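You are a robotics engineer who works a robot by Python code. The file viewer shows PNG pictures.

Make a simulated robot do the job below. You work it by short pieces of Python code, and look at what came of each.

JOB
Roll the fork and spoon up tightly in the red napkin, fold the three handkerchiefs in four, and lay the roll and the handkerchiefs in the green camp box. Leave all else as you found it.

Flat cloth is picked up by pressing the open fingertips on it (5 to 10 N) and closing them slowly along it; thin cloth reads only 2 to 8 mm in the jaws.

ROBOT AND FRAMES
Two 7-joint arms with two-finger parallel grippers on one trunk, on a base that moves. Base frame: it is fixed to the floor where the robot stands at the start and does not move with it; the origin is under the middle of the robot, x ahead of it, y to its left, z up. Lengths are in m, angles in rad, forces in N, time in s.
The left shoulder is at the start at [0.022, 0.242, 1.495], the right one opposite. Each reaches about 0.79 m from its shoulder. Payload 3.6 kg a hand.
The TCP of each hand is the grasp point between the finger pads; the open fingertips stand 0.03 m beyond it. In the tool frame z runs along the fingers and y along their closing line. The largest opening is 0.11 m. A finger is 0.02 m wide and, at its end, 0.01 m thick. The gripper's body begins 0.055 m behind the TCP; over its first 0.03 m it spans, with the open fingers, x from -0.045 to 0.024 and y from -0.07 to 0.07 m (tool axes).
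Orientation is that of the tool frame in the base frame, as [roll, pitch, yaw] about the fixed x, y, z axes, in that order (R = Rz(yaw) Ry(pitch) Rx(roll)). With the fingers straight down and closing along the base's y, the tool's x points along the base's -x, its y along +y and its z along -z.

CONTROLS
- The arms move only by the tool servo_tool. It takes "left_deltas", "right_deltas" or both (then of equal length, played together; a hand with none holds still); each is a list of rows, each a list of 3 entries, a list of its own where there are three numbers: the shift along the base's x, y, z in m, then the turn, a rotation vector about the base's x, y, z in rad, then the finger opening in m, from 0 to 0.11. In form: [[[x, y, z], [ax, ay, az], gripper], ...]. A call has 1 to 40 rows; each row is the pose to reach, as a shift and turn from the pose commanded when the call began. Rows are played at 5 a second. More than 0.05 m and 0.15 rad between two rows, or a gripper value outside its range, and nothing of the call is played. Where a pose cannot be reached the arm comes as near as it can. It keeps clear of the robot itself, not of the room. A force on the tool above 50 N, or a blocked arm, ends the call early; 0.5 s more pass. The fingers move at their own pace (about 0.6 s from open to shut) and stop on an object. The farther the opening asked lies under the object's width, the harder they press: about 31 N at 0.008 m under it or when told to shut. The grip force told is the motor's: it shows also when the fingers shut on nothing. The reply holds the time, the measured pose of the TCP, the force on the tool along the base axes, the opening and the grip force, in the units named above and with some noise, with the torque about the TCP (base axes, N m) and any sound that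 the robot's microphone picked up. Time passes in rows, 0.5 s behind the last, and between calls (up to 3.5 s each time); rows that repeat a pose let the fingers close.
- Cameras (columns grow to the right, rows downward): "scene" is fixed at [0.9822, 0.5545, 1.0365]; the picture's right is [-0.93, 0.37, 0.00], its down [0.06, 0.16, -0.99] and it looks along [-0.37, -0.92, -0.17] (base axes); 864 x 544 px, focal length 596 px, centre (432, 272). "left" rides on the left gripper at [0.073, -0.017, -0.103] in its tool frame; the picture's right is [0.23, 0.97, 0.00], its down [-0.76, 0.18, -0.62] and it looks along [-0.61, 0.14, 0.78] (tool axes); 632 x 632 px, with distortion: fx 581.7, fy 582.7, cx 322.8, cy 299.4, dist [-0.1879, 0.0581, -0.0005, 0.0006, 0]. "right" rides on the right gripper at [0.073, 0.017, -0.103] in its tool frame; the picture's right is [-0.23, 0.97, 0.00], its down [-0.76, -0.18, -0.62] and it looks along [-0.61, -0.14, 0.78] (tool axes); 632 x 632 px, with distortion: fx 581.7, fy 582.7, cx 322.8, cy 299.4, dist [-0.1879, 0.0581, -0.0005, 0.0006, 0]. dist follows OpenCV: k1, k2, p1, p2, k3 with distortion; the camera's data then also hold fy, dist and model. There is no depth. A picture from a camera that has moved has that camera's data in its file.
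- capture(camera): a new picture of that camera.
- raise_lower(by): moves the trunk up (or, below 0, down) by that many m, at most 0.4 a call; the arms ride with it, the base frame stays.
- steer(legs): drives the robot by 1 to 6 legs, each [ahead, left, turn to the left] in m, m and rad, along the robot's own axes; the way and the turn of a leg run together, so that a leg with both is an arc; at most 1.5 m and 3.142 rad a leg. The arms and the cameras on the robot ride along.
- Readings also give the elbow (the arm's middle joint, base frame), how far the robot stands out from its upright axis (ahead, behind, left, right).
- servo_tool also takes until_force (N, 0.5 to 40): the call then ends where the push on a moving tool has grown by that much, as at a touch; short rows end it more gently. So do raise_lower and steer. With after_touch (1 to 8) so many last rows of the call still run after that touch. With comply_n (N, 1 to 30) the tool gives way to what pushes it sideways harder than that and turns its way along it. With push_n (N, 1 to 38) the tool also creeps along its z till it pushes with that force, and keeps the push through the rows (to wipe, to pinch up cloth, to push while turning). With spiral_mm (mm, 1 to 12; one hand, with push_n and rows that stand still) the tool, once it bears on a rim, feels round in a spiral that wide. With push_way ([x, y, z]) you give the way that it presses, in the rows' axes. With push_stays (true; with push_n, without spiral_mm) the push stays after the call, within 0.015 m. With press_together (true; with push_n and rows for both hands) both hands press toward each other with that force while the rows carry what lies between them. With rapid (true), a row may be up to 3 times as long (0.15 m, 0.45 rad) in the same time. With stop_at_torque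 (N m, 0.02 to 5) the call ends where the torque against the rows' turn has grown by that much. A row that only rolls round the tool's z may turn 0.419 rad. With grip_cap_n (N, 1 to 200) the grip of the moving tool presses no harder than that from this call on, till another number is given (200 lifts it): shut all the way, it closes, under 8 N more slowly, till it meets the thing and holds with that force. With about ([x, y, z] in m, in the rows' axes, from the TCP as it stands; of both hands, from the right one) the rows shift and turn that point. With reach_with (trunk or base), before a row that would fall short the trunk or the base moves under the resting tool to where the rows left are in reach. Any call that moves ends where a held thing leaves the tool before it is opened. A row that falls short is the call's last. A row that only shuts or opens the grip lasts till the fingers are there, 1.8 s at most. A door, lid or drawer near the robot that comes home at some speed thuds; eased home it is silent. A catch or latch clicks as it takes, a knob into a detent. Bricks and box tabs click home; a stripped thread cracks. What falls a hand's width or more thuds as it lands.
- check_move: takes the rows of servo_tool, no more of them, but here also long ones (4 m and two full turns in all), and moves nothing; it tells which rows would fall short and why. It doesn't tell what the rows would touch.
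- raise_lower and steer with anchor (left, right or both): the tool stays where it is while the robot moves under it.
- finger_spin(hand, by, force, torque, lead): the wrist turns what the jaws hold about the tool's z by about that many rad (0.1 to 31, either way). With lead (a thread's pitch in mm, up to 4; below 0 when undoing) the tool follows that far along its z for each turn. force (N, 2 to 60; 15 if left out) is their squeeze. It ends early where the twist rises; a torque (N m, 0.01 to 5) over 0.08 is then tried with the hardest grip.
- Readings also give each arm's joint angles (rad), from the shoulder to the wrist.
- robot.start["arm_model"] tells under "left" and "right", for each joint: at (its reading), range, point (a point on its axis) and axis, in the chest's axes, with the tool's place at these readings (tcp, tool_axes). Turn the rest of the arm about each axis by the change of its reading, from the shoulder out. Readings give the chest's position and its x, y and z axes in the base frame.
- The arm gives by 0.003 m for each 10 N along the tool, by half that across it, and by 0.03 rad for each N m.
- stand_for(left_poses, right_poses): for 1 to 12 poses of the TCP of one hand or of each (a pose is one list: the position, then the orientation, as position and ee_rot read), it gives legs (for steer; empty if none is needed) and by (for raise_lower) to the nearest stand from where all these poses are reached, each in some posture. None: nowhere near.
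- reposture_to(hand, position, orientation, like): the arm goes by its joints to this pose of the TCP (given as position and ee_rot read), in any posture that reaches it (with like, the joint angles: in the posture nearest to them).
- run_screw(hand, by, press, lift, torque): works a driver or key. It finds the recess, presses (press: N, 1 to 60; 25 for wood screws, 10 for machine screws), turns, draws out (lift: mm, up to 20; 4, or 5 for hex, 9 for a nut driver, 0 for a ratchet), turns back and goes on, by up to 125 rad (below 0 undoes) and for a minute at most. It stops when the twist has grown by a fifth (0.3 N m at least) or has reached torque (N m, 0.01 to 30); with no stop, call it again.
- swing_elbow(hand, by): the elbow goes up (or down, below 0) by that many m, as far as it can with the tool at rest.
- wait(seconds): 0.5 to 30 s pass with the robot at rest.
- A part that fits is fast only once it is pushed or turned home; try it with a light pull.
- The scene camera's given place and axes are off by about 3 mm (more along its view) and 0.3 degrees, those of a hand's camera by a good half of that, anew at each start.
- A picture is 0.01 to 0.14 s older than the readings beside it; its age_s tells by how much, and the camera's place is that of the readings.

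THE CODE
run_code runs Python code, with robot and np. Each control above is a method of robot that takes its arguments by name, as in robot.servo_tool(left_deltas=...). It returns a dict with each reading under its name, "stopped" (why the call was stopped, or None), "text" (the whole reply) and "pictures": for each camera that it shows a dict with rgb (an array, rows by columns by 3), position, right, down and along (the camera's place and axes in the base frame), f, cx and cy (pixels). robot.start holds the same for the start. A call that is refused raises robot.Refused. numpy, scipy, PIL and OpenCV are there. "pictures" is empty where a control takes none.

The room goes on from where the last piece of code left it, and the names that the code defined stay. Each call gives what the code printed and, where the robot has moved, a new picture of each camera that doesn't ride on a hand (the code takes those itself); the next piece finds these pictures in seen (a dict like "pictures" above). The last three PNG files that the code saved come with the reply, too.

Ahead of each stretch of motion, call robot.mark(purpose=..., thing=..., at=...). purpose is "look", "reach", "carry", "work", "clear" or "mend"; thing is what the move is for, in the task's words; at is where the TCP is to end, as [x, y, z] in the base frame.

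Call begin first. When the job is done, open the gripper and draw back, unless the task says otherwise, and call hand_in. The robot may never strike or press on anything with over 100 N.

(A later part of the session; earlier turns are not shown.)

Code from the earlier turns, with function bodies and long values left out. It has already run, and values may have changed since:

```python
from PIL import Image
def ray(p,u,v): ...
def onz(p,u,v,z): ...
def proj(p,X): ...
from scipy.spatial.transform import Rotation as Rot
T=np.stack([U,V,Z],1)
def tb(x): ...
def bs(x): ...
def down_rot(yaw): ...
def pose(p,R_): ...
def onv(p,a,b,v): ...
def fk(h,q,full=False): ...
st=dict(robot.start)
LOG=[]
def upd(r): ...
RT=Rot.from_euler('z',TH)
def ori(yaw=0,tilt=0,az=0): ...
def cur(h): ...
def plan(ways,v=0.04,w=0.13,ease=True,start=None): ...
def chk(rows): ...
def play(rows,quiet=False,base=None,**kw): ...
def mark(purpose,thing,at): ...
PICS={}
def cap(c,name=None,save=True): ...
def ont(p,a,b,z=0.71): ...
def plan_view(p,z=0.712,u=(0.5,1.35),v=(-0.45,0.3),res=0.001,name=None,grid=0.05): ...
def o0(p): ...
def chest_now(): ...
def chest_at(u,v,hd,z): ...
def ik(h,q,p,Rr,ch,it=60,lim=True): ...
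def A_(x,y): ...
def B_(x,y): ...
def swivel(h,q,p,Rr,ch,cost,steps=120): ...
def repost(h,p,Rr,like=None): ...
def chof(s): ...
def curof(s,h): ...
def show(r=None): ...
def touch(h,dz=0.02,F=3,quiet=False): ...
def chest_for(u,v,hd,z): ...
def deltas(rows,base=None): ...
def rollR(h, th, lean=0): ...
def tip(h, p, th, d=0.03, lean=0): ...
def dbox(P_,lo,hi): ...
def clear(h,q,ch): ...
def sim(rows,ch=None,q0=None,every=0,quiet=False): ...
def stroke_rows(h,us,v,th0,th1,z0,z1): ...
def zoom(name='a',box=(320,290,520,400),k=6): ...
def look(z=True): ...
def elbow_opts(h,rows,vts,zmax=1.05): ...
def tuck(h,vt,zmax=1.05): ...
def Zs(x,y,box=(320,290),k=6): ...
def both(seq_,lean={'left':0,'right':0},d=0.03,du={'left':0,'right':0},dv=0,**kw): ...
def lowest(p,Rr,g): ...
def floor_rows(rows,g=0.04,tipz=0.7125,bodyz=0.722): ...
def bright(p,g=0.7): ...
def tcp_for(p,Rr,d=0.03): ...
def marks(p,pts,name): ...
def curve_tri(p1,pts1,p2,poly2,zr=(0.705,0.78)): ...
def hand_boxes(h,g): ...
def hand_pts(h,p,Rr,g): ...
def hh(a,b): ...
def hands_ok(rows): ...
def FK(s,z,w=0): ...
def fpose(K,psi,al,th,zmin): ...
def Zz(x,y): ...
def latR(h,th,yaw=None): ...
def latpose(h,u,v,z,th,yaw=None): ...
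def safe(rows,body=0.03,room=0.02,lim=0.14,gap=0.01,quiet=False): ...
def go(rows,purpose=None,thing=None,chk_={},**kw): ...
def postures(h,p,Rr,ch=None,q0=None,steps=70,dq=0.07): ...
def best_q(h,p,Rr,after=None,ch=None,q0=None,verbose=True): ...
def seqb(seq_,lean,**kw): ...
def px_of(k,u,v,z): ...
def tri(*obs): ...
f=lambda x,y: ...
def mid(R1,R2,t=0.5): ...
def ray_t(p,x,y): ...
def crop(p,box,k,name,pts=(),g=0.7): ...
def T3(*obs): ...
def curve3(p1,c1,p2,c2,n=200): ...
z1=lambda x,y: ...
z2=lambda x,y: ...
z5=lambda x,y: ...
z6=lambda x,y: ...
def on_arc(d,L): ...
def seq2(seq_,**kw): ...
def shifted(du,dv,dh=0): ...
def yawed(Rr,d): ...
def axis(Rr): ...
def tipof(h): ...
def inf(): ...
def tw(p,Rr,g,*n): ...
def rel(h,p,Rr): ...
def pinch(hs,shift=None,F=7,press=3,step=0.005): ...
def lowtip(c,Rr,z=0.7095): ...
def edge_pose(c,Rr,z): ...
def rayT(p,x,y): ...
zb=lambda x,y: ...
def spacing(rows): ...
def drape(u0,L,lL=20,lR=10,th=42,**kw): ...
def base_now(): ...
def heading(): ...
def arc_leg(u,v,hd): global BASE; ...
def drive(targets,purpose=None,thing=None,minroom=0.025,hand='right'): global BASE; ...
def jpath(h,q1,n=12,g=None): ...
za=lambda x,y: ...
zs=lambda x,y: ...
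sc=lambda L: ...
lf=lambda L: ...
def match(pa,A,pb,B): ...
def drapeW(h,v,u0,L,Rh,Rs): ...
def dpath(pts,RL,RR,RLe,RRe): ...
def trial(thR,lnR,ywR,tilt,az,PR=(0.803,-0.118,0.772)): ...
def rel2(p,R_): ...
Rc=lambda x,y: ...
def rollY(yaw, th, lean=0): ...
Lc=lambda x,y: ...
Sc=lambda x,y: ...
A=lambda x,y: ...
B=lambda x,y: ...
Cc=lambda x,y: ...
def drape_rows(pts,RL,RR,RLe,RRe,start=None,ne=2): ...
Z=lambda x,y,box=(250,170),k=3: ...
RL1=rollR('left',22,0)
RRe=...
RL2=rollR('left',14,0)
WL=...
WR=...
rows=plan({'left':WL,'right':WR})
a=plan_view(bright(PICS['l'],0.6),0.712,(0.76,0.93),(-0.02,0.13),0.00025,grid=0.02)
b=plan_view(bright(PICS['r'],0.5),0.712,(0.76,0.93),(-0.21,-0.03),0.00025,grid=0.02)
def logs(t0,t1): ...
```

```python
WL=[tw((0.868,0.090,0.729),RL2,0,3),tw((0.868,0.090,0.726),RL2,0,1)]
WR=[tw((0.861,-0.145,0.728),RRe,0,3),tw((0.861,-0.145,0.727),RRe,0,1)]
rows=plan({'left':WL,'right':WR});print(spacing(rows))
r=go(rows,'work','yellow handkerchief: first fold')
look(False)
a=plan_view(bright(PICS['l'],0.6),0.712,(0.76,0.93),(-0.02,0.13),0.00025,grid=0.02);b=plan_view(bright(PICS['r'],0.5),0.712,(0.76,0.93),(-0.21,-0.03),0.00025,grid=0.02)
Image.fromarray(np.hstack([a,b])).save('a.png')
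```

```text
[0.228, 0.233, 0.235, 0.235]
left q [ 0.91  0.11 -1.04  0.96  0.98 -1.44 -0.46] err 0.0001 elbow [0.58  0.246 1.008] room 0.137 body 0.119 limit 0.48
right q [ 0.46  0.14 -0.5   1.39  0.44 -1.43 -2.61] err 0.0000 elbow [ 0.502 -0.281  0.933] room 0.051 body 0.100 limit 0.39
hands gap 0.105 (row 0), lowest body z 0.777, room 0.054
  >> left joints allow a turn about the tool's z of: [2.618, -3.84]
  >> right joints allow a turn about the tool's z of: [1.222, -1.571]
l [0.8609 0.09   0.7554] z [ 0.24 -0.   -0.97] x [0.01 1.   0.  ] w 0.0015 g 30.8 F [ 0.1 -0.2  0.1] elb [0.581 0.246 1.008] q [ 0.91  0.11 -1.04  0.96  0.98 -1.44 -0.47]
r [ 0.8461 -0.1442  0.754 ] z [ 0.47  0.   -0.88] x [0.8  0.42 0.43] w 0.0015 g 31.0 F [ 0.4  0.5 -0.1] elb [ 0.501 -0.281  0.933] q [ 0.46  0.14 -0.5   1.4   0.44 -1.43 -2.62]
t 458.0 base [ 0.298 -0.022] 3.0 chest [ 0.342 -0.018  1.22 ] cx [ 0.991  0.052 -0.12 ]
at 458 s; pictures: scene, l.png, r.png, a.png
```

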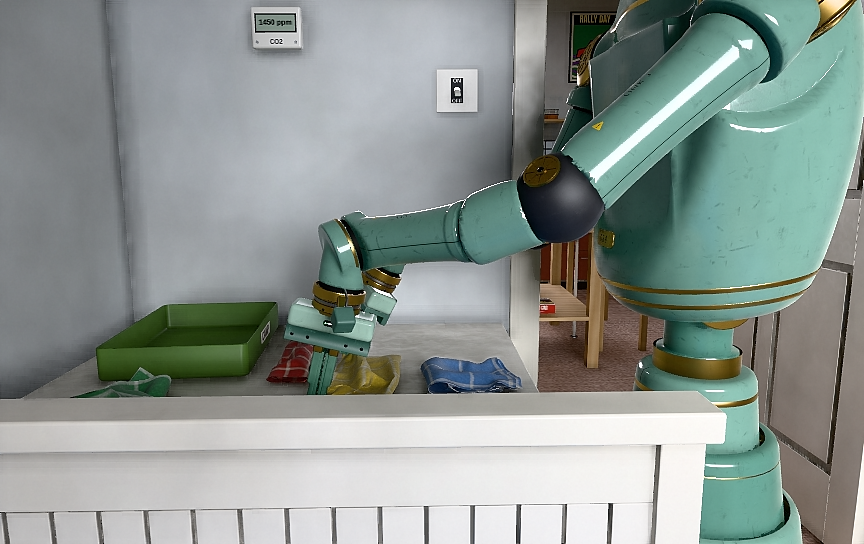

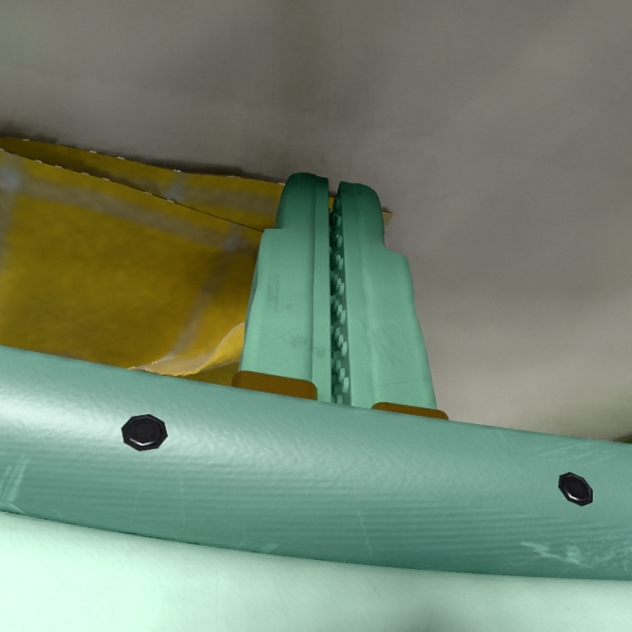

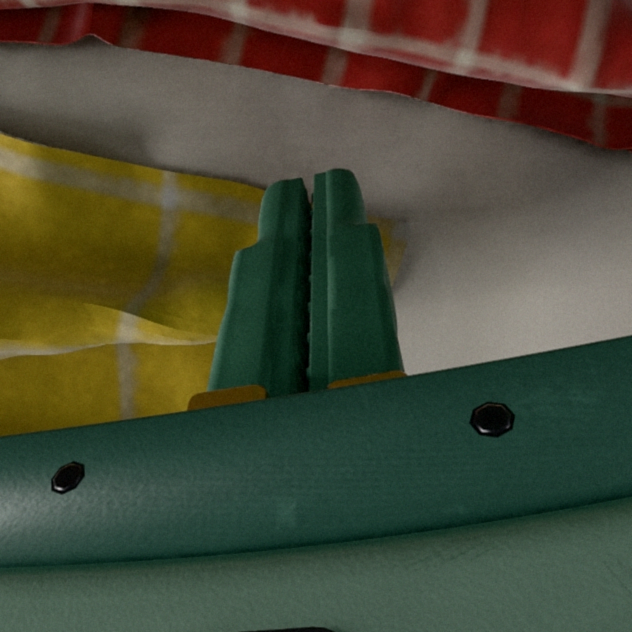

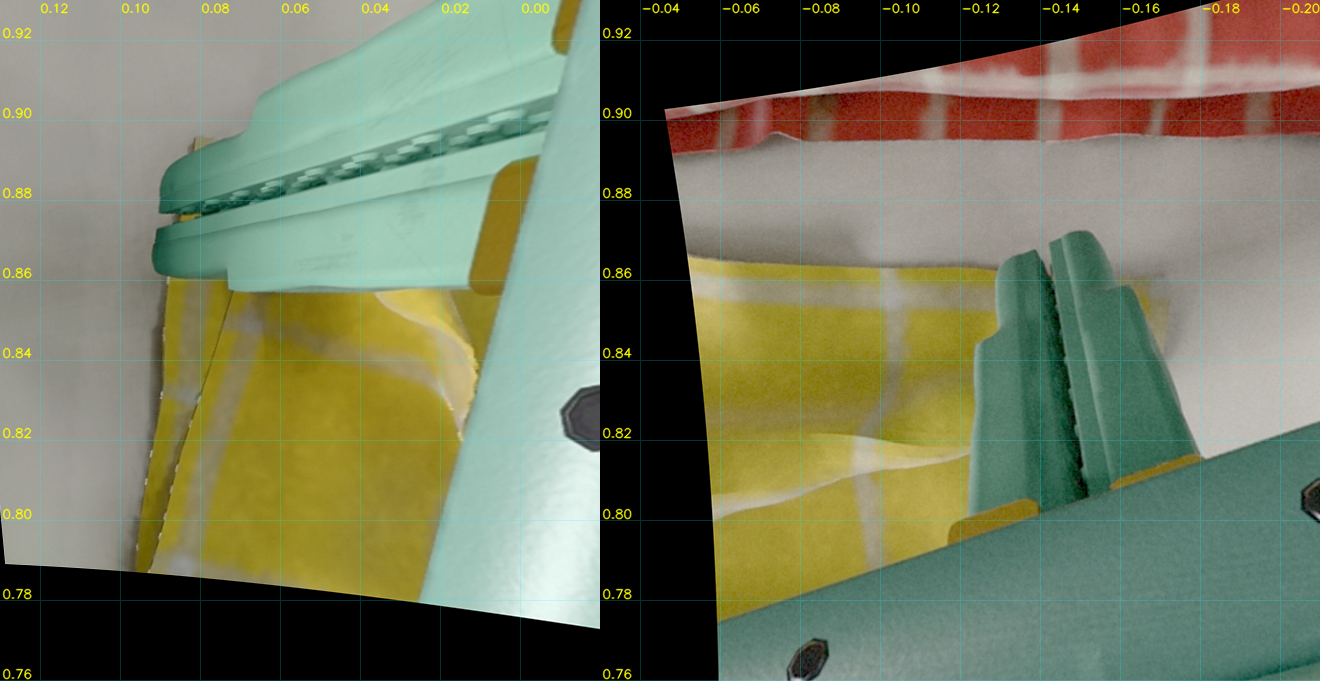

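```python
WL=[tw((0.884,0.084,0.731),RL2,0,2),tw((0.886,0.084,0.731),RL2,0.02,2),tw((0.912,0.084,0.732),RL2,0.022,2),tw((0.935,0.115,0.80),rollR('left',22,8),0.03,3),tw((0.93,0.15,0.86),rollR('left',25,22),0.04,3)]
WR=[tw((0.861,-0.145,0.728),RRe,0,2),tw((0.861,-0.147,0.729),RRe,0.02,2),tw((0.861,-0.170,0.732),RRe,0.022,2),tw((0.845,-0.165,0.80),rollY(185,28,0),0.028,3),tw((0.80,-0.09,0.86),rollY(130,28,0),0.034,3)]
rows=plan({'left':WL,'right':WR},w=0.14);sim(rows,every=3);hands_ok(rows)
s1={h:rows[h][-1][:2] for h in rows};q1=sim(rows,quiet=True)
Rp=ori(0,25,0)
r2=plan({'right':[tw((0.765,0.05,0.82),ori(30,25,0),0.034),tw((0.78,0.095,0.72),Rp,0.034)]},start=s1)
sim(r2,q0=q1,every=3)
print([round(hh((*s1['left'],0.04),x),3) for x in r2['right']])
```

```text
0 [ 0.94  0.07 -1.04  0.89  0.98 -1.42 -0.5 ] 0.0 [0.587 0.235 1.015] 0.145 0.119
    3 [ 0.96  0.05 -1.04  0.83  0.98 -1.4  -0.52] 0.0 [0.592 0.226 1.021] 0.15 0.116
    6 [ 1.04  0.01 -1.01  0.67  1.01 -1.27 -0.68] 0.0001 [0.607 0.217 1.041] 0.164 0.116
    9 [ 1.    0.24 -0.92  1.06  1.12 -1.35 -0.68] 0.0 [0.594 0.29  1.035] 0.174 0.151
    12 [ 0.99  0.35 -0.85  1.18  1.25 -1.36 -0.75] 0.0 [0.586 0.322 1.038] 0.178 0.166
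    15 [ 0.96  0.41 -0.8   1.23  1.36 -1.33 -0.86] 0.0 [0.575 0.341 1.035] 0.179 0.174
left q [ 0.96  0.41 -0.8   1.23  1.36 -1.33 -0.86] err 0.0001 elbow [0.575 0.341 1.035] room 0.145 body 0.104 limit 0.33
    0 [ 0.46  0.14 -0.5   1.4   0.44 -1.43 -2.61] 0.0 [ 0.502 -0.281  0.933] 0.051 0.1
    3 [ 0.46  0.14 -0.5   1.4   0.44 -1.44 -2.61] 0.0 [ 0.502 -0.282  0.933] 0.05 0.1
    6 [ 0.42  0.16 -0.42  1.5   0.49 -1.51 -2.54] 0.0 [ 0.492 -0.291  0.93 ] 0.041 0.103
    9 [ 0.35  0.01 -0.26  1.75  0.49 -1.82 -2.22] 0.0 [ 0.474 -0.248  0.921] 0.084 0.072
    12 [ 0.31 -0.21 -0.17  1.86  0.37 -1.95 -1.89] 0.0 [ 0.457 -0.185  0.925] 0.106 0.023
    15 [ 0.25 -0.4  -0.19  1.89  0.16 -1.93 -1.56] 0.0002 [ 0.434 -0.128  0.939] 0.106 -0.035
right q [ 0.25 -0.4  -0.19  1.89  0.16 -1.93 -1.56] err 0.0002 elbow [ 0.434 -0.128  0.939] room 0.034 body -0.035 limit 0.00
hands gap 0.109 (row 1), lowest body z 0.777, room 0.059
    0 [ 0.24 -0.4  -0.23  1.89  0.15 -1.94 -1.39] 0.0002 [ 0.43  -0.127  0.939] 0.106 -0.039
    3 [ 0.23 -0.4  -0.33  1.85  0.13 -1.96 -0.9 ] 0.0003 [ 0.425 -0.125  0.939] 0.106 -0.044
    6 [ 0.24 -0.4  -0.42  1.79  0.12 -1.97 -0.42] 0.0004 [ 0.426 -0.123  0.94 ] 0.106 -0.045
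    9 [ 0.26 -0.4  -0.49  1.69  0.12 -1.95  0.05] 0.0006 [ 0.433 -0.121  0.943] 0.106 -0.042
    12 [ 0.31 -0.4  -0.54  1.58  0.12 -1.91  0.51] 0.0009 [ 0.443 -0.119  0.946] 0.106 -0.036
    15 [ 0.36 -0.4  -0.59  1.39  0.09 -1.77  0.9 ] 0.0005 [ 0.457 -0.117  0.951] 0.106 -0.027
    18 [ 0.5  -0.4  -0.66  0.97  0.02 -1.44  1.29] 0.0032 [ 0.491 -0.114  0.966] 0.106 -0.003
right q [ 0.5  -0.4  -0.66  0.97  0.02 -1.44  1.29] err 0.0032 elbow [ 0.491 -0.114  0.966] room 0.106 body -0.045 limit 0.00
[np.float64(0.174), np.float64(0.169), np.float64(0.166), np.float64(0.163), np.float64(0.161), np.float64(0.159), np.float64(0.152), np.float64(0.145), np.float64(0.139), np.float64(0.131), np.float64(0.122), np.float64(0.113), np.float64(0.104), np.float64(0.097), np.float64(0.09), np.float64(0.084), np.float64(0.083), np.float64(0.084), np.float64(0.087)]
at 458 s; pictures: none, as the robot has not moved
```

```python
WL=[tw((0.884,0.084,0.731),RL2,0,2),tw((0.886,0.084,0.731),RL2,0.02,2),tw((0.912,0.084,0.732),RL2,0.022,2),tw((0.925,0.11,0.79),rollR('left',20,6),0.03,3),tw((0.91,0.15,0.85),rollR('left',22,16),0.04,3)]
WR=[tw((0.861,-0.145,0.728),RRe,0,2),tw((0.861,-0.147,0.729),RRe,0.02,2),tw((0.861,-0.168,0.732),RRe,0.022,2),tw((0.855,-0.165,0.79),rollY(195,28,0),0.028,3),tw((0.845,-0.12,0.85),rollY(175,28,3),0.034,3)]
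rows=plan({'left':WL,'right':WR},w=0.14)
r=go(rows,'clear','yellow handkerchief: let go of the first fold')
look();zoom('a',(250,300,500,410),4)
```

```text
left q [ 0.94  0.41 -0.84  1.31  1.29 -1.45 -0.67] err 0.0001 elbow [0.573 0.341 1.032] room 0.145 body 0.104 limit 0.33
right q [ 0.41 -0.1  -0.25  1.77  0.51 -1.94 -2.15] err 0.0002 elbow [ 0.489 -0.213  0.93 ] room 0.036 body 0.056 limit 0.30
hands gap 0.109 (row 1), lowest body z 0.777, room 0.059
  >> left joints allow a turn about the tool's z of: [2.269, -4.189]
  >> right joints allow a turn about the tool's z of: [0.175, -1.571]
l [0.899  0.1583 0.8763] z [ 0.36 -0.27 -0.89] x [ 0.1   0.96 -0.25] w 0.0398 g 0.0 F [0.2 0.2 0.3] elb [0.572 0.339 1.031] q [ 0.94  0.4  -0.83  1.31  1.28 -1.46 -0.67]
r [ 0.831  -0.1218  0.8766] z [ 0.47  0.04 -0.88] x [ 0.88 -0.09  0.46] w 0.035 g 0.1 F [ 0.2  0.5 -0.2] elb [ 0.489 -0.212  0.93 ] q [ 0.42 -0.1  -0.25  1.76  0.5  -1.94 -2.14]
t 461.1 base [ 0.298 -0.022] 3.0 chest [ 0.342 -0.018  1.22 ] cx [ 0.992  0.052 -0.119]
at 461 s; pictures: scene, l.png, r.png, a.png
```

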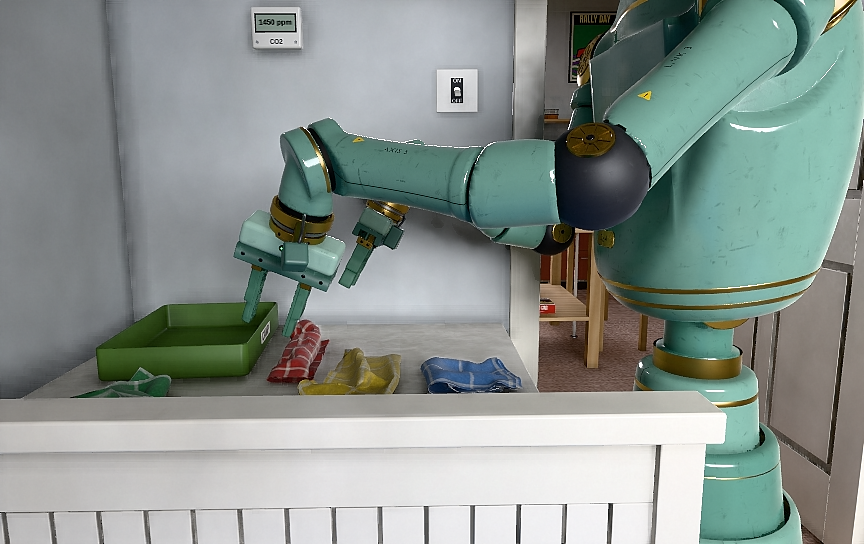

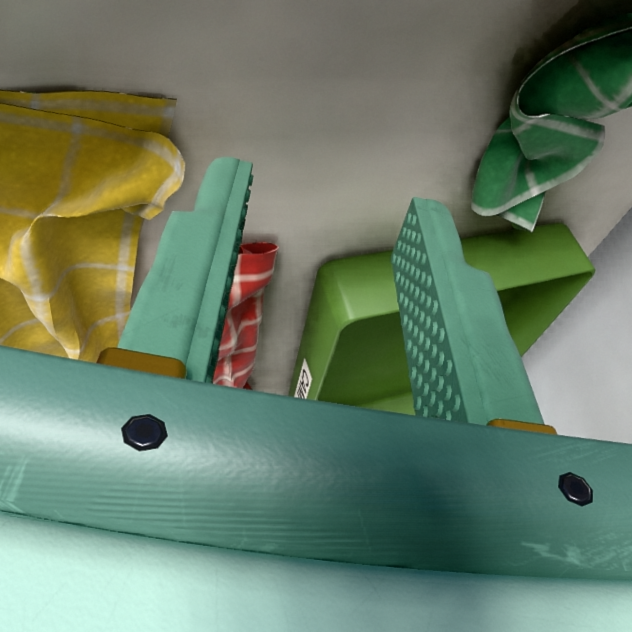

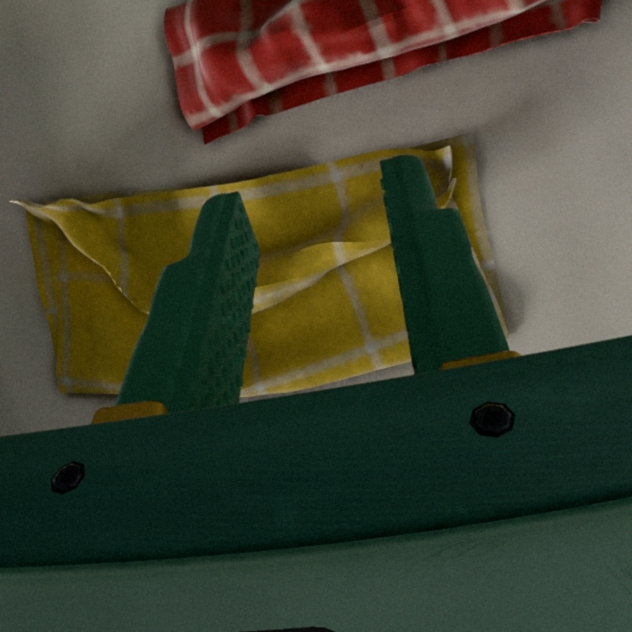

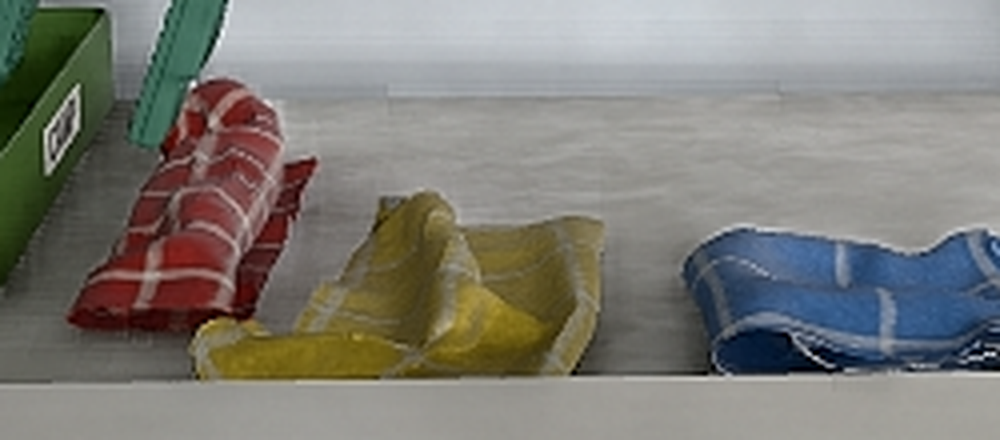

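```python
PICS['h1l']=PICS['l'];PICS['h1r']=PICS['r'];PICS['h1s']=PICS['sz']
a=plan_view(bright(PICS['l'],0.6),0.714,(0.72,0.93),(-0.2,0.13),0.0003,grid=0.02);b=plan_view(bright(PICS['r'],0.5),0.714,(0.72,0.93),(-0.2,0.13),0.0003,grid=0.02)
Image.fromarray(np.vstack([a,b])).save('a.png')
crop('l',(0,70,220,370),4,'b',g=0.6);crop('r',(0,170,220,420),4,'c',g=0.45);
```

```text
at 461 s; pictures: a.png, b.png, c.png
```

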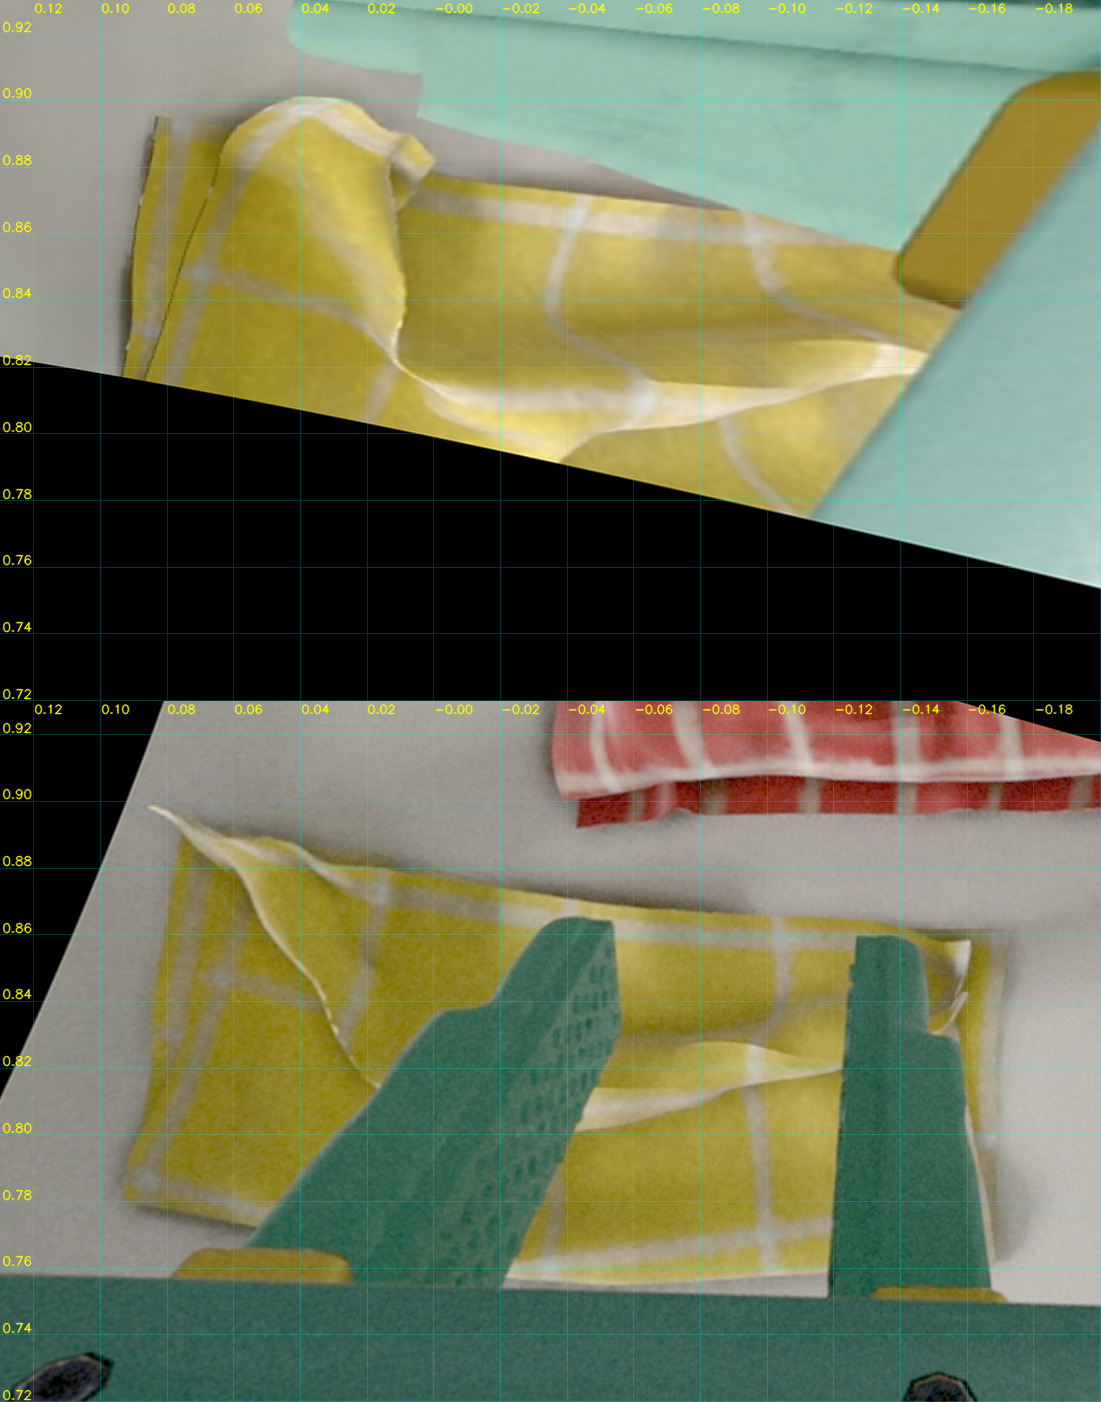

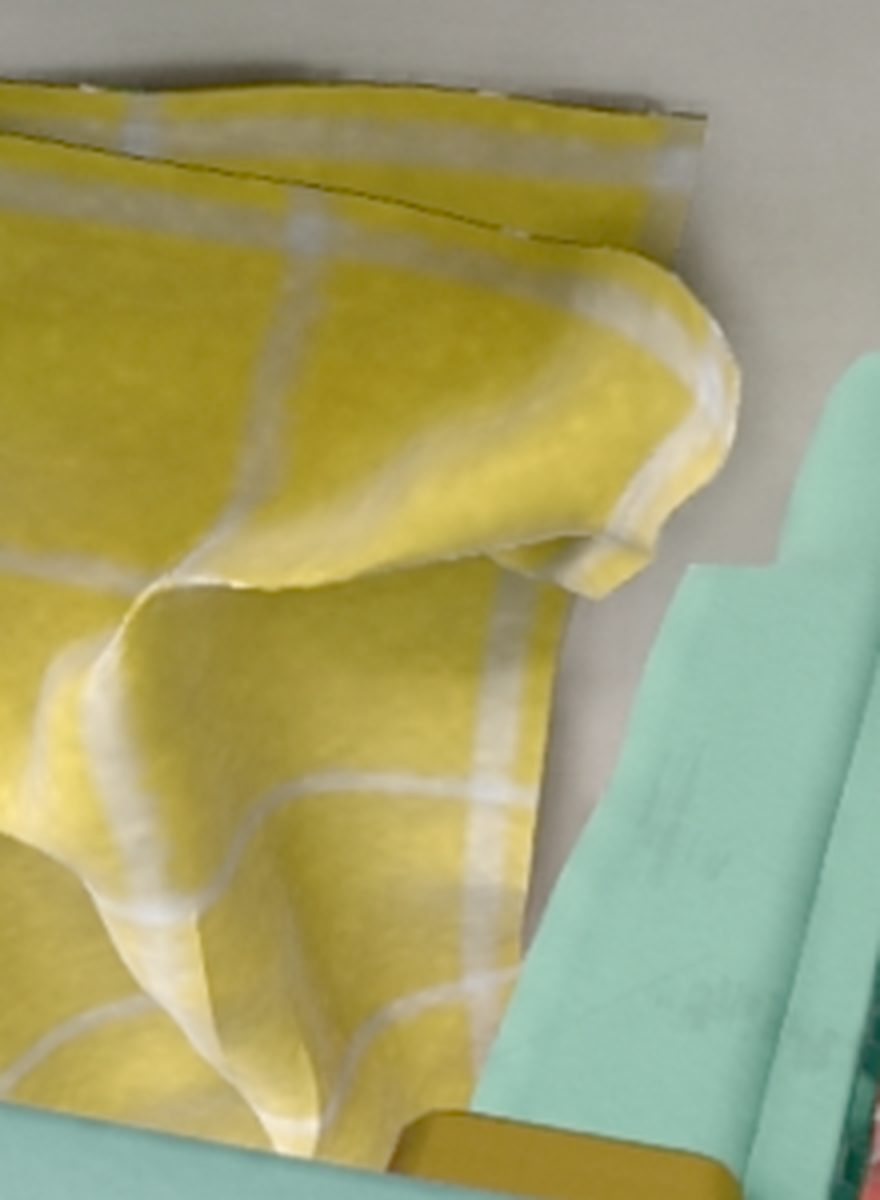

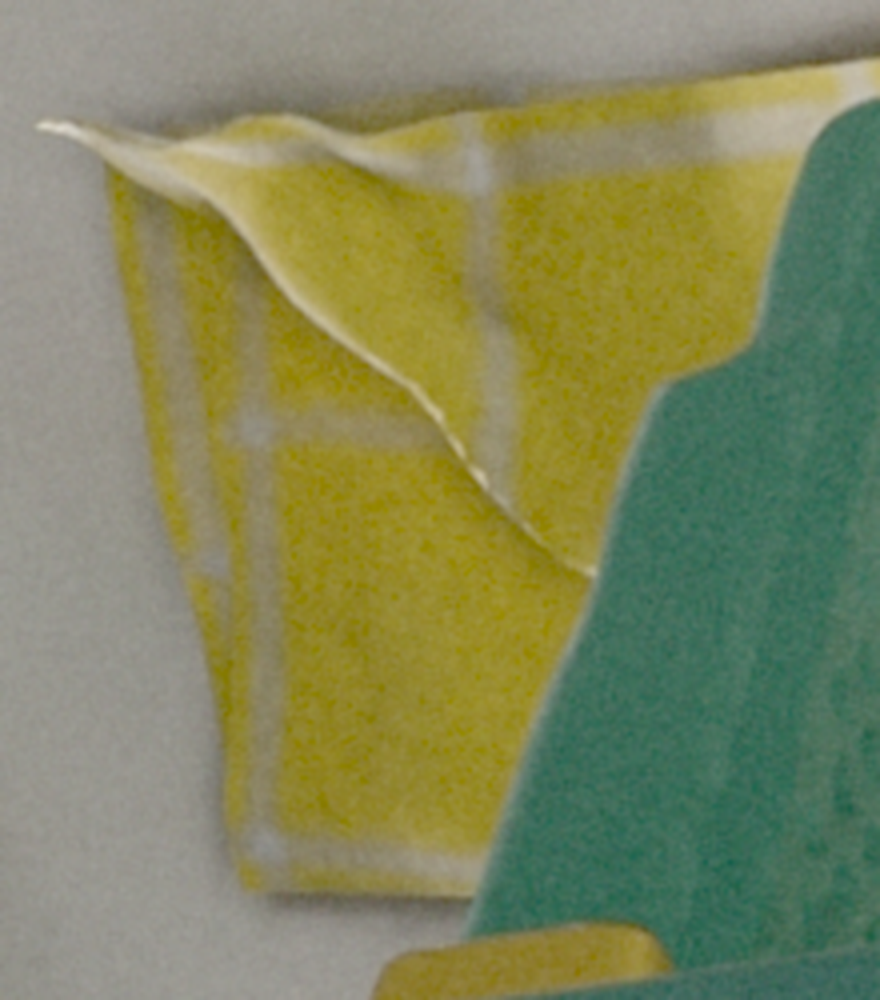

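```python
def arm_pts(h,q,ch):
    c,C=ch;tcp,Rm,pts,axs=fk(h,q,True);W=pts@C.T+c;t=np.linspace(0,1,7)[:,None];tc=C@tcp+c;z=(C@Rm)[:,2]
    P_=np.vstack([W[1]+(W[3]-W[1])*t,W[3]+(W[5]-W[3])*t[1:],W[6][None],(tc-0.2*z)[None],(tc-0.15*z)[None]])
    rad=np.r_[0.06,[0.055]*4,0.062,0.068,0.064,0.058,0.052,0.046,0.045,0.05,0.05,0.042,0.04]
    return P_,rad,tc,Rot.from_matrix(C@Rm)
def arms_gap(qL,qR,ch,g=0.03):
    A,ra,pa,Ra=arm_pts('left',qL,ch);B,rb,pb,Rb=arm_pts('right',qR,ch)
    d=(np.linalg.norm(A[:,None]-B[None],axis=2)-ra[:,None]-rb[None]).min()
    for h,p,Rr,O,ro in(('left',pa,Ra,B,rb),('right',pb,Rb,A,ra)):
        Q=(O[:-2]-p)@Rr.as_matrix();d=min(d,min((dbox(Q,*bx)-ro[:-2]).min() for bx in hand_boxes(h,g)))
    return d
def sim2(rows,ch=None,q0=None,verbose=True):
    ch=ch or chest_now();q={h:np.array((q0 or {}).get(h,st[h+'_joint angles'])) for h in('left','right')};n=len(next(iter(rows.values())));G=[]
    for i in range(n):
        for h in rows: q[h]=ik(h,q[h],rows[h][i][0],rows[h][i][1],ch,it=25)[0]
        G.append(arms_gap(q['left'],q['right'],ch))
    if verbose: print('arms gap %.3f (row %d)'%(min(G),int(np.argmin(G))))
    return min(G)
ch=chest_now();print(arms_gap(st['left_joint angles'],st['right_joint angles'],ch))
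for tR,tL in((0,28),(-8,20),(5,33)):
    Rr=ori(175.5,abs(tR),-4.5 if tR>=0 else 175.5);Rl=ori(-4.5,tL,-4.5)
    pR=edge_pose((0.857,-0.042),Rr,0.713);pL=edge_pose((0.770,-0.035),Rl,0.713)
    print('--',tR,tL,'hh',round(hh((pL,Rl,0.06),(pR,Rr,0.06)),3))
    qR=best_q('right',pR,Rr);qL=best_q('left',pL,Rl)
    if qR is not None and qL is not None: print(arms_gap(qL,qR,ch))
```

```text
0.2030463251982937
-- 0 28 hh 0.031
best (array([ 1.15, -0.16, -1.46,  0.34,  1.57, -1.34, -2.08]), array([ 0.631, -0.166,  1.064]), array([0.106, 0.089, 0.241, 0.   ]))
best (array([ 0.66,  0.02, -1.18,  1.29,  0.51, -1.47,  1.47]), array([0.519, 0.212, 0.955]), array([0.095, 0.084, 0.418, 0.   ]))
0.02479063505829634
-- -8 20 hh 0.021
best None
best (array([ 0.88,  0.02, -1.41,  1.2 ,  0.86, -1.46,  1.56]), array([0.567, 0.215, 0.994]), array([0.133, 0.101, 0.426, 0.   ]))
-- 5 33 hh 0.042
best (array([ 1.  , -0.12, -0.93,  0.53,  0.99, -1.45, -2.01]), array([ 0.617, -0.183,  1.036]), array([0.106, 0.091, 0.277, 0.   ]))
best (array([ 0.62,  0.03, -1.2 ,  1.33,  0.38, -1.43,  1.5 ]), array([0.508, 0.217, 0.948]), array([0.088, 0.083, 0.435, 0.   ]))
0.031676889686079034
at 461 s; pictures: none, as the robot has not moved
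```

```python
a=plan_view(bright(PICS['h1l'],0.6),0.72,(0.85,1.3),(-0.15,0.25),0.0006,name='a')
def pair(P0,c0,e0,c,phi,th):
    "rigid move of the pair: about c0, pitched about e0 by th, turned clockwise by phi, to c"
    Rm=Rot.from_rotvec([0,0,-np.radians(phi)])*Rot.from_rotvec(np.array(e0)*np.radians(th))
    return {h:(np.array(c,float)+Rm.apply(p-c0),Rm*R_) for h,(p,R_) in P0.items()}
def lay_ways(P0,c0,e0,cf,phi,L=0.10,s0=0.135,th=45,pre=True):
    t=Rot.from_rotvec([0,0,np.radians(90-phi)]).apply(e0);cf=np.array([cf[0],cf[1],0.0]);z=np.array([0,0,1.0])
    K=[]
    if pre: K+=[(c0+z*0.045,0,0,4),(c0+z*(L+0.025),phi*0.12,3,4),(cf+t*s0+z*(0.712+L+0.035),phi,22,8)]
    K+=[(cf+t*(s0-0.008)+z*(0.712+L-0.005),phi,28,3),(cf+t*(s0-0.045)+z*(0.712+L*0.78),phi,36,3),(cf+t*0.045+z*(0.712+L*0.5),phi,th,3),(cf+t*0.015+z*0.738,phi,th,2),(cf+z*0.722,phi,th,2)]
    W={h:[] for h in P0}
    for c,ph,tt,n in K:
        S=pair(P0,c0,e0,c,ph,tt)
        for h in P0: W[h].append((S[h][0],S[h][1],0,n))
    return W
e0=np.array([np.cos(np.radians(-4.5)),np.sin(np.radians(-4.5)),0])
for tgt in [(0.298,-0.022,3),(0.328,-0.025,4)]:
  drive([tgt]);chd=drive.ch
  for tR,tL in ((5,33),):
    Rr=ori(175.5,tR,-4.5);Rl=ori(-4.5,tL,-4.5)
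    P0={'right':(edge_pose((0.853,-0.042),Rr,0.713),Rr),'left':(edge_pose((0.770,-0.035),Rl,0.713),Rl)};c0=np.array([0.8115,-0.0385,0.713])
    for phi,cf in((85,(0.93,0.02)),(60,(0.935,0.045)),(40,(0.94,0.04))):
        W=lay_ways(P0,c0,e0,cf,phi);rows=plan(W,start=P0);print('==',tgt,phi,len(rows['left']))
        q0={h:best_q(h,*P0[h],after=W[h],ch=chd,q0=ik(h,{'right':[1.0,-0.12,-0.93,0.53,0.99,-1.45,-2.01],'left':[0.62,0.03,-1.2,1.33,0.38,-1.43,1.5]}[h],*P0[h],chd)[0]) for h in P0}
        if all(q is not None for q in q0.values()):
            sim(rows,chd,q0);sim2(rows,chd,q0);hands_ok(rows)
```

```text
legs [[0.0, 0.0, -0.0]] arm room {'left': 0.173, 'right': 0.106} hand room 0.081 tips {'left': array([0.91, 0.15, 0.85]), 'right': array([ 0.845, -0.121,  0.85 ])}
== (0.298, -0.022, 3) 85 32
best (array([ 1.09, -0.06, -1.34,  0.59,  1.33, -1.36, -1.92]), array([ 0.63 , -0.199,  1.048]), array([0.069, 0.065, 0.04 , 0.072]))
best (array([ 1.3 , -0.06, -2.2 ,  1.33,  0.88, -1.17,  2.22]), array([0.63 , 0.198, 1.083]), array([-0.045, -0.054,  0.   ,  0.814]))
right q [ 1.15 -0.4  -1.31  0.03  1.58  0.   -1.77] err 0.3000 elbow [ 0.606 -0.098  1.083] room 0.068 body 0.046 limit 0.00
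left q [ 1.06  0.24 -1.71  0.79 -0.51  0.1   0.61] err 0.1105 elbow [0.593 0.285 1.031] room 0.040 body 0.105 limit 0.00
arms gap -0.037 (row 13)
hands gap 0.020 (row 12), lowest body z 0.715, room 0.000
== (0.298, -0.022, 3) 60 31
best (array([ 0.88, -0.24, -0.38,  0.59,  0.51, -1.55, -2.13]), array([ 0.595, -0.163,  1.018]), array([0.103, 0.056, 0.07 , 0.109]))
best (array([ 0.36, -0.13, -0.79,  1.33,  0.09, -1.36,  1.13]), array([0.446, 0.168, 0.926]), array([0.064, 0.017, 0.07 , 0.009]))
right q [ 0.72  2.57  0.83  0.03  2.28 -2.32 -3.  ] err 1.4694 elbow [ 0.243 -0.417  1.455] room -0.068 body 0.056 limit 0.00
left q [ 0.6   0.15 -0.81  1.06  0.11 -0.53 -0.35] err 0.0088 elbow [0.508 0.258 0.95 ] room 0.064 body 0.017 limit 0.07
arms gap -0.011 (row 6)
hands gap 0.029 (row 12), lowest body z 0.715, room 0.012
== (0.298, -0.022, 3) 40 31
best (array([ 0.97, -0.12, -0.88,  0.59,  0.95, -1.49, -1.99]), array([ 0.613, -0.187,  1.028]), array([0.096, 0.062, 0.   , 0.112]))
best (array([ 0.62,  0.03, -1.2 ,  1.33,  0.38, -1.43,  1.5 ]), array([0.508, 0.217, 0.949]), array([0.088, 0.084, 0.43 , 0.   ]))
right q [ 1.05 -0.17 -1.27  0.13  1.84 -0.35 -2.41] err 0.1156 elbow [ 0.618 -0.165  1.045] room 0.096 body 0.066 limit 0.03
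left q [ 0.77  0.09 -1.23  0.97 -0.08 -0.96  0.64] err 0.0002 elbow [0.545 0.234 0.974] room 0.088 body 0.084 limit 0.43
arms gap 0.027 (row 3)
hands gap 0.034 (row 12), lowest body z 0.715, room 0.035
legs [[0.03, -0.005, 0.017]] arm room {'left': 0.173, 'right': 0.09} hand room 0.075 tips {'left': array([0.937, 0.157, 0.85 ]), 'right': array([ 0.877, -0.114,  0.85 ])}
== (0.328, -0.025, 4) 85 32
best (array([ 0.87,  0.02, -0.98,  0.91,  1.04, -1.62, -1.79]), array([ 0.632, -0.226,  1.002]), array([0.013, 0.018, 0.   , 0.849]))
best (array([ 1.5 , -0.27, -2.56,  1.43,  0.96, -1.03,  2.56]), array([0.666, 0.143, 1.138]), array([-0.045, -0.057,  0.   ,  0.921]))
right q [ 0.88  0.05 -1.41  0.97  0.31 -1.23  0.24] err 0.0429 elbow [ 0.626 -0.233  0.995] room 0.084 body 0.069 limit 0.00
left q [ 1.07  0.32 -1.78  0.98 -0.4  -0.04  0.61] err 0.0650 elbow [0.614 0.31  1.036] room 0.040 body 0.089 limit 0.00
arms gap -0.009 (row 14)
hands gap 0.020 (row 12), lowest body z 0.715, room 0.000
== (0.328, -0.025, 4) 60 31
best (array([ 1.51, -0.12, -2.57,  0.91,  2.24, -0.79, -1.85]), array([ 0.702, -0.187,  1.139]), array([0.09 , 0.046, 0.   , 1.249]))
best (array([ 0.95,  0.1 , -1.74,  1.43,  0.65, -1.44,  1.97]), array([0.601, 0.239, 1.003]), array([0.067, 0.117, 0.496, 0.   ]))
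right q [ 2.97 -0.4  -1.01  0.03  2.35 -2.02 -3.  ] err 1.2489 elbow [ 0.463 -0.111  1.488] room 0.090 body 0.046 limit 0.00
left q [ 0.81  0.33 -1.39  1.2  -0.02 -0.64  0.39] err 0.0002 elbow [0.567 0.31  0.987] room 0.067 body 0.119 limit 0.50
arms gap -0.050 (row 25)
hands gap 0.029 (row 12), lowest body z 0.715, room 0.012
== (0.328, -0.025, 4) 40 31
best (array([ 1.11,  0.1 , -1.54,  0.91,  1.42, -1.37, -1.69]), array([ 0.67 , -0.242,  1.048]), array([0.042, 0.061, 0.03 , 0.09 ]))
best (array([ 0.56,  0.06, -1.22,  1.43,  0.35, -1.49,  1.54]), array([0.517, 0.223, 0.939]), array([0.078, 0.081, 0.44 , 0.   ]))
right q [ 1.11  0.09 -1.76  0.67  1.04 -0.25 -1.15] err 0.0902 elbow [ 0.666 -0.24   1.042] room 0.042 body 0.061 limit 0.03
left q [ 0.71  0.13 -1.23  1.12 -0.08 -1.05  0.65] err 0.0002 elbow [0.554 0.25  0.963] room 0.078 body 0.081 limit 0.44
arms gap 0.034 (row 14)
hands gap 0.034 (row 12), lowest body z 0.715, room 0.035
at 461 s; pictures: a.png
```

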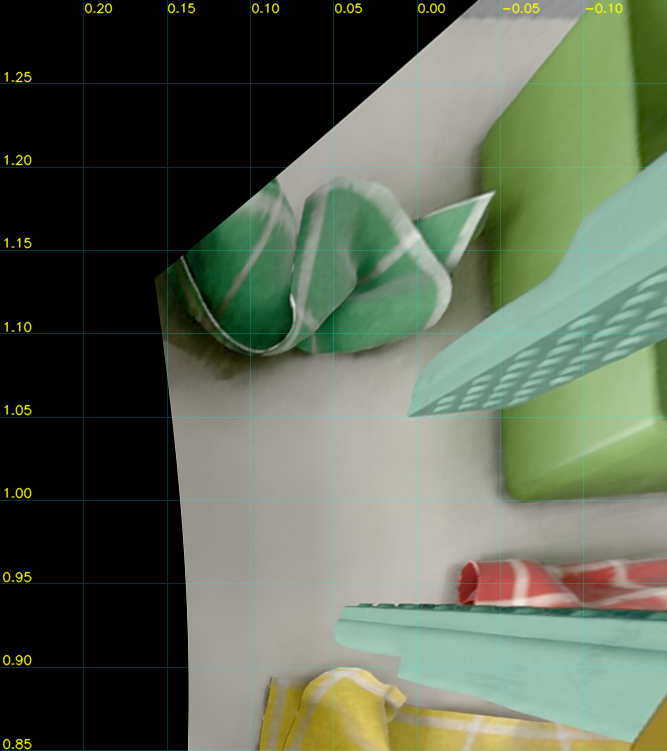

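```python
def pair(P0,c0,e0,c,phi,th):
    "rigid move of the pair: about c0, pitched about e0 (left tip to right tip) by th, turned anticlockwise by phi, to c"
    Rm=Rot.from_rotvec([0,0,np.radians(phi)])*Rot.from_rotvec(np.array(e0)*np.radians(th))
    return {h:(np.array(c,float)+Rm.apply(p-c0),Rm*R_) for h,(p,R_) in P0.items()}
def lay_ways(P0,c0,e0,cf,phi,L=0.10,s0=0.135,th=45,pre=True,th0=38):
    t=Rot.from_rotvec([0,0,np.radians(90+phi)]).apply(e0);cf=np.array([cf[0],cf[1],0.0]);z=np.array([0,0,1.0])
    K=[]
    if pre: K+=[(c0+z*0.045,0,0,4),(c0+z*(L+0.025),phi*0.12,3,4),((c0+cf)/2*[1,1,0]+t*0.03+z*(0.712+L+0.04),phi*0.7,th0*0.7,5),(cf+t*s0+z*(0.712+L+0.035),phi,th0,5)]
    K+=[(cf+t*(s0-0.008)+z*(0.712+L-0.005),phi,th0+2,3),(cf+t*(s0-0.045)+z*(0.712+L*0.78),phi,th-1,3),(cf+t*0.045+z*(0.712+L*0.5),phi,th,3),(cf+t*0.015+z*0.738,phi,th,2),(cf+z*0.722,phi,th,2)]
    W={h:[] for h in P0}
    for c,ph,tt,n in K:
        S=pair(P0,c0,e0,c,ph,tt)
        for h in P0: W[h].append((S[h][0],S[h][1],0,n))
    return W
e0=-np.array([np.cos(np.radians(-4.5)),np.sin(np.radians(-4.5)),0])
seed={'left':[1.0,-0.12,-0.93,0.53,0.99,-1.45,-2.01],'right':[0.62,0.03,-1.2,1.33,0.38,-1.43,1.5]}
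for tgt in [(0.298,-0.022,3),(0.328,-0.025,2)]:
  drive([tgt]);chd=drive.ch
  for tF,tN in ((4,32),):
    Rl=ori(175.5,tF,-4.5);Rr=ori(-4.5,tN,-4.5)
    P0={'left':(edge_pose((0.853,-0.042),Rl,0.713),Rl),'right':(edge_pose((0.770,-0.035),Rr,0.713),Rr)};c0=np.array([0.8115,-0.0385,0.713])
    for phi,cf in((94.5,(0.92,0.05)),(110,(0.925,0.05))):
        W=lay_ways(P0,c0,e0,cf,phi,s0=0.12);rows=plan(W,start=P0);print('==',tgt,phi,len(rows['left']))
        q0={h:best_q(h,*P0[h],after=W[h],ch=chd,q0=ik(h,seed[h],*P0[h],chd)[0]) for h in P0}
        if all(q is not None for q in q0.values()):
            sim(rows,chd,q0);sim2(rows,chd,q0);hands_ok(rows)
```

```text
legs [[0.0, 0.0, -0.0]] arm room {'left': 0.173, 'right': 0.106} hand room 0.081 tips {'left': array([0.91, 0.15, 0.85]), 'right': array([ 0.845, -0.121,  0.85 ])}
== (0.298, -0.022, 3) 94.5 34
best None
best (array([ 1.17,  0.18, -1.98,  1.47,  0.85, -1.42,  2.33]), array([ 0.64 , -0.273,  1.054]), array([0.006, 0.093, 0.   , 0.021]))
== (0.298, -0.022, 3) 110 36
best None
best (array([ 0.27, -0.08, -0.65,  1.47,  0.05, -1.48,  1.27]), array([ 0.441, -0.213,  0.916]), array([0.029, 0.027, 0.11 , 0.055]))
legs [[0.03, -0.004, -0.018]] arm room {'left': 0.172, 'right': 0.091} hand room 0.081 tips {'left': array([0.943, 0.136, 0.85 ]), 'right': array([ 0.873, -0.133,  0.85 ])}
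== (0.328, -0.025, 2) 94.5 34
best None
best (array([ 0.27, -0.  , -0.79,  1.54,  0.11, -1.55,  1.41]), array([ 0.465, -0.238,  0.913]), array([0.027, 0.036, 0.35 , 0.   ]))
== (0.328, -0.025, 2) 110 36
best None
best (array([ 0.29,  0.02, -0.83,  1.54,  0.14, -1.57,  1.45]), array([ 0.471, -0.244,  0.914]), array([0.01 , 0.046, 0.11 , 0.043]))
at 461 s; pictures: none, as the robot has not moved
```

```python
last=None
for L in LOG:
    if 'chest position' in L and 'robot x, y, heading' in L:
        x,y,hd=L['robot x, y, heading'];c=np.array(L['chest position'])-[x,y,0];Rz=Rot.from_rotvec([0,0,-hd]);c=Rz.apply(c);cx=Rz.apply(L['chest axes'][0])
        k=(round(c[0],2),round(c[2],2))
        if k!=last: print(L['t'],c.round(3),cx.round(3),L.get('trunk travel left (down, up)'))
        last=k
c,C=chest_now()
for h in('left','right'):
    print(h,(fk(h,st[h+'_joint angles'],True)[2]@C.T+c).round(3).tolist())
```

```text
2.2 [ 0.005 -0.002  1.494] [ 1.     0.004 -0.006] [-0.608, 0.155]
5.9 [0.002 0.    1.494] [ 1.    -0.003 -0.006] [-0.608, 0.155]
9.2 [ 5.000e-03 -1.000e-03  1.456e+00] [ 1.    -0.003 -0.012] [-0.57, 0.194]
10.9 [ 5.000e-03 -1.000e-03  1.457e+00] [ 1.    -0.003 -0.012] [-0.57, 0.194]
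14.6 [ 4.400e-02 -1.000e-03  1.219e+00] [ 0.993 -0.003 -0.121] [-0.332, 0.431]
43.3 [ 4.700e-02 -1.000e-03  1.218e+00] [ 0.993  0.002 -0.121] [-0.332, 0.432]
200.1 [ 0.039 -0.002  1.219] [ 0.993 -0.002 -0.12 ] [-0.333, 0.43]
left [[0.352, 0.157, 1.218], [0.349, 0.225, 1.218], [0.409, 0.265, 1.159], [0.572, 0.339, 1.03], [0.663, 0.309, 1.022], [0.83, 0.21, 1.046], [0.85, 0.195, 0.997]]
right [[0.37, -0.19, 1.218], [0.374, -0.258, 1.218], [0.4, -0.247, 1.129], [0.489, -0.212, 0.93], [0.579, -0.182, 0.95], [0.742, -0.13, 1.045], [0.768, -0.127, 0.996]]
at 461 s; pictures: none, as the robot has not moved
```

```python
print({k:v for k,v in st.items() if 'stands' in k})
import io,contextlib
def quiet(f,*a,**k):
    with contextlib.redirect_stdout(io.StringIO()): return f(*a,**k)
for tgt in [(0.32,-0.03,-6),(0.32,-0.03,-2),(0.33,-0.03,0)]:
  quiet(drive,[tgt]);chd=drive.ch
  for tF,tN in ((4,30),(11,34)):
    Rl=ori(175.5,tF,-4.5);Rr=ori(-4.5,tN,-4.5)
    P0={'left':(edge_pose((0.851,-0.042),Rl,0.713),Rl),'right':(edge_pose((0.768,-0.035),Rr,0.713),Rr)};c0=np.array([0.8115,-0.0385,0.713])
    qL,eL,_=ik('left',seed['left'],*P0['left'],chd);print(tgt,tF,tN,'left err %.4f'%eL,qL.round(2),'hh %.3f'%hh((*P0['left'],0.05),(*P0['right'],0.05)))
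    if eL<1e-3:
        W=lay_ways(P0,c0,e0,(0.92,0.05),94.5,s0=0.12);rows=plan(W,start=P0)
        q0={h:best_q(h,*P0[h],after=W[h],ch=chd,q0=ik(h,seed[h],*P0[h],chd)[0]) for h in P0}
        if all(q is not None for q in q0.values()): sim2(rows,chd,q0)
```

```text
{'stands out': [0.65, 0.32, 0.42, 0.3]}
(0.32, -0.03, -6) 4 30 left err 0.0002 [ 0.9  -0.05 -0.94  0.78  1.02 -1.59 -1.97] hh 0.033
best (array([ 1.01, -0.  , -1.25,  0.78,  1.25, -1.48, -1.91]), array([0.653, 0.152, 1.029]), array([0.084, 0.109, 0.401, 0.   ]))
best (array([ 0.42, -0.08, -0.95,  1.36,  0.23, -1.54,  1.43]), array([ 0.471, -0.239,  0.928]), array([0.03 , 0.042, 0.04 , 0.039]))
arms gap 0.032 (row 0)
(0.32, -0.03, -6) 11 34 left err 0.0000 [ 0.84  0.02 -1.    0.97  0.92 -1.55 -1.87] hh 0.027
best (array([ 0.95,  0.07, -1.25,  0.97,  1.09, -1.46, -1.79]), array([0.644, 0.176, 1.014]), array([0.088, 0.117, 0.475, 0.   ]))
best (array([ 0.31, -0.13, -0.84,  1.38,  0.01, -1.43,  1.31]), array([ 0.44 , -0.221,  0.921]), array([0.027, 0.012, 0.1  , 0.041]))
arms gap 0.020 (row 23)
(0.32, -0.03, -2) 4 30 left err 0.0000 [ 0.97 -0.19 -0.97  0.57  0.99 -1.48 -2.08] hh 0.033
best (array([ 1.11, -0.14, -1.47,  0.57,  1.42, -1.34, -2.01]), array([0.646, 0.13 , 1.053]), array([0.098, 0.09 , 0.261, 0.   ]))
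best (array([ 0.4 , -0.02, -0.92,  1.43,  0.24, -1.57,  1.47]), array([ 0.478, -0.245,  0.923]), array([0.028, 0.051, 0.11 , 0.018]))
arms gap 0.029 (row 0)
(0.32, -0.03, -2) 11 34 left err 0.0001 [ 0.88 -0.09 -1.02  0.83  0.9  -1.49 -1.95] hh 0.027
best (array([ 0.94, -0.06, -1.17,  0.83,  1.01, -1.44, -1.9 ]), array([0.625, 0.158, 1.015]), array([0.086, 0.095, 0.343, 0.   ]))
best (array([ 0.35, -0.02, -0.92,  1.45,  0.12, -1.51,  1.47]), array([ 0.465, -0.245,  0.92 ]), array([0.014, 0.044, 0.09 , 0.022]))
arms gap 0.025 (row 0)
(0.33, -0.03, 0) 4 30 left err 0.0001 [ 0.96 -0.22 -0.98  0.57  0.98 -1.49 -2.08] hh 0.033
best (array([ 1.1 , -0.17, -1.49,  0.57,  1.41, -1.35, -2.01]), array([0.646, 0.131, 1.053]), array([0.096, 0.084, 0.229, 0.   ]))
best (array([ 0.33, -0.01, -0.87,  1.5 ,  0.2 , -1.6 ,  1.46]), array([ 0.477, -0.245,  0.917]), array([0.027, 0.042, 0.24 , 0.   ]))
arms gap 0.030 (row 0)
(0.33, -0.03, 0) 11 34 left err 0.0002 [ 0.88 -0.12 -1.04  0.84  0.89 -1.49 -1.94] hh 0.027
best (array([ 0.93, -0.09, -1.19,  0.83,  1.  , -1.45, -1.9 ]), array([0.625, 0.159, 1.014]), array([0.085, 0.089, 0.312, 0.   ]))
best (array([ 0.27, -0.03, -0.84,  1.51,  0.05, -1.52,  1.42]), array([ 0.458, -0.239,  0.913]), array([0.018, 0.029, 0.16 , 0.002]))
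arms gap 0.025 (row 0)
at 461 s; pictures: none, as the robot has not moved
```

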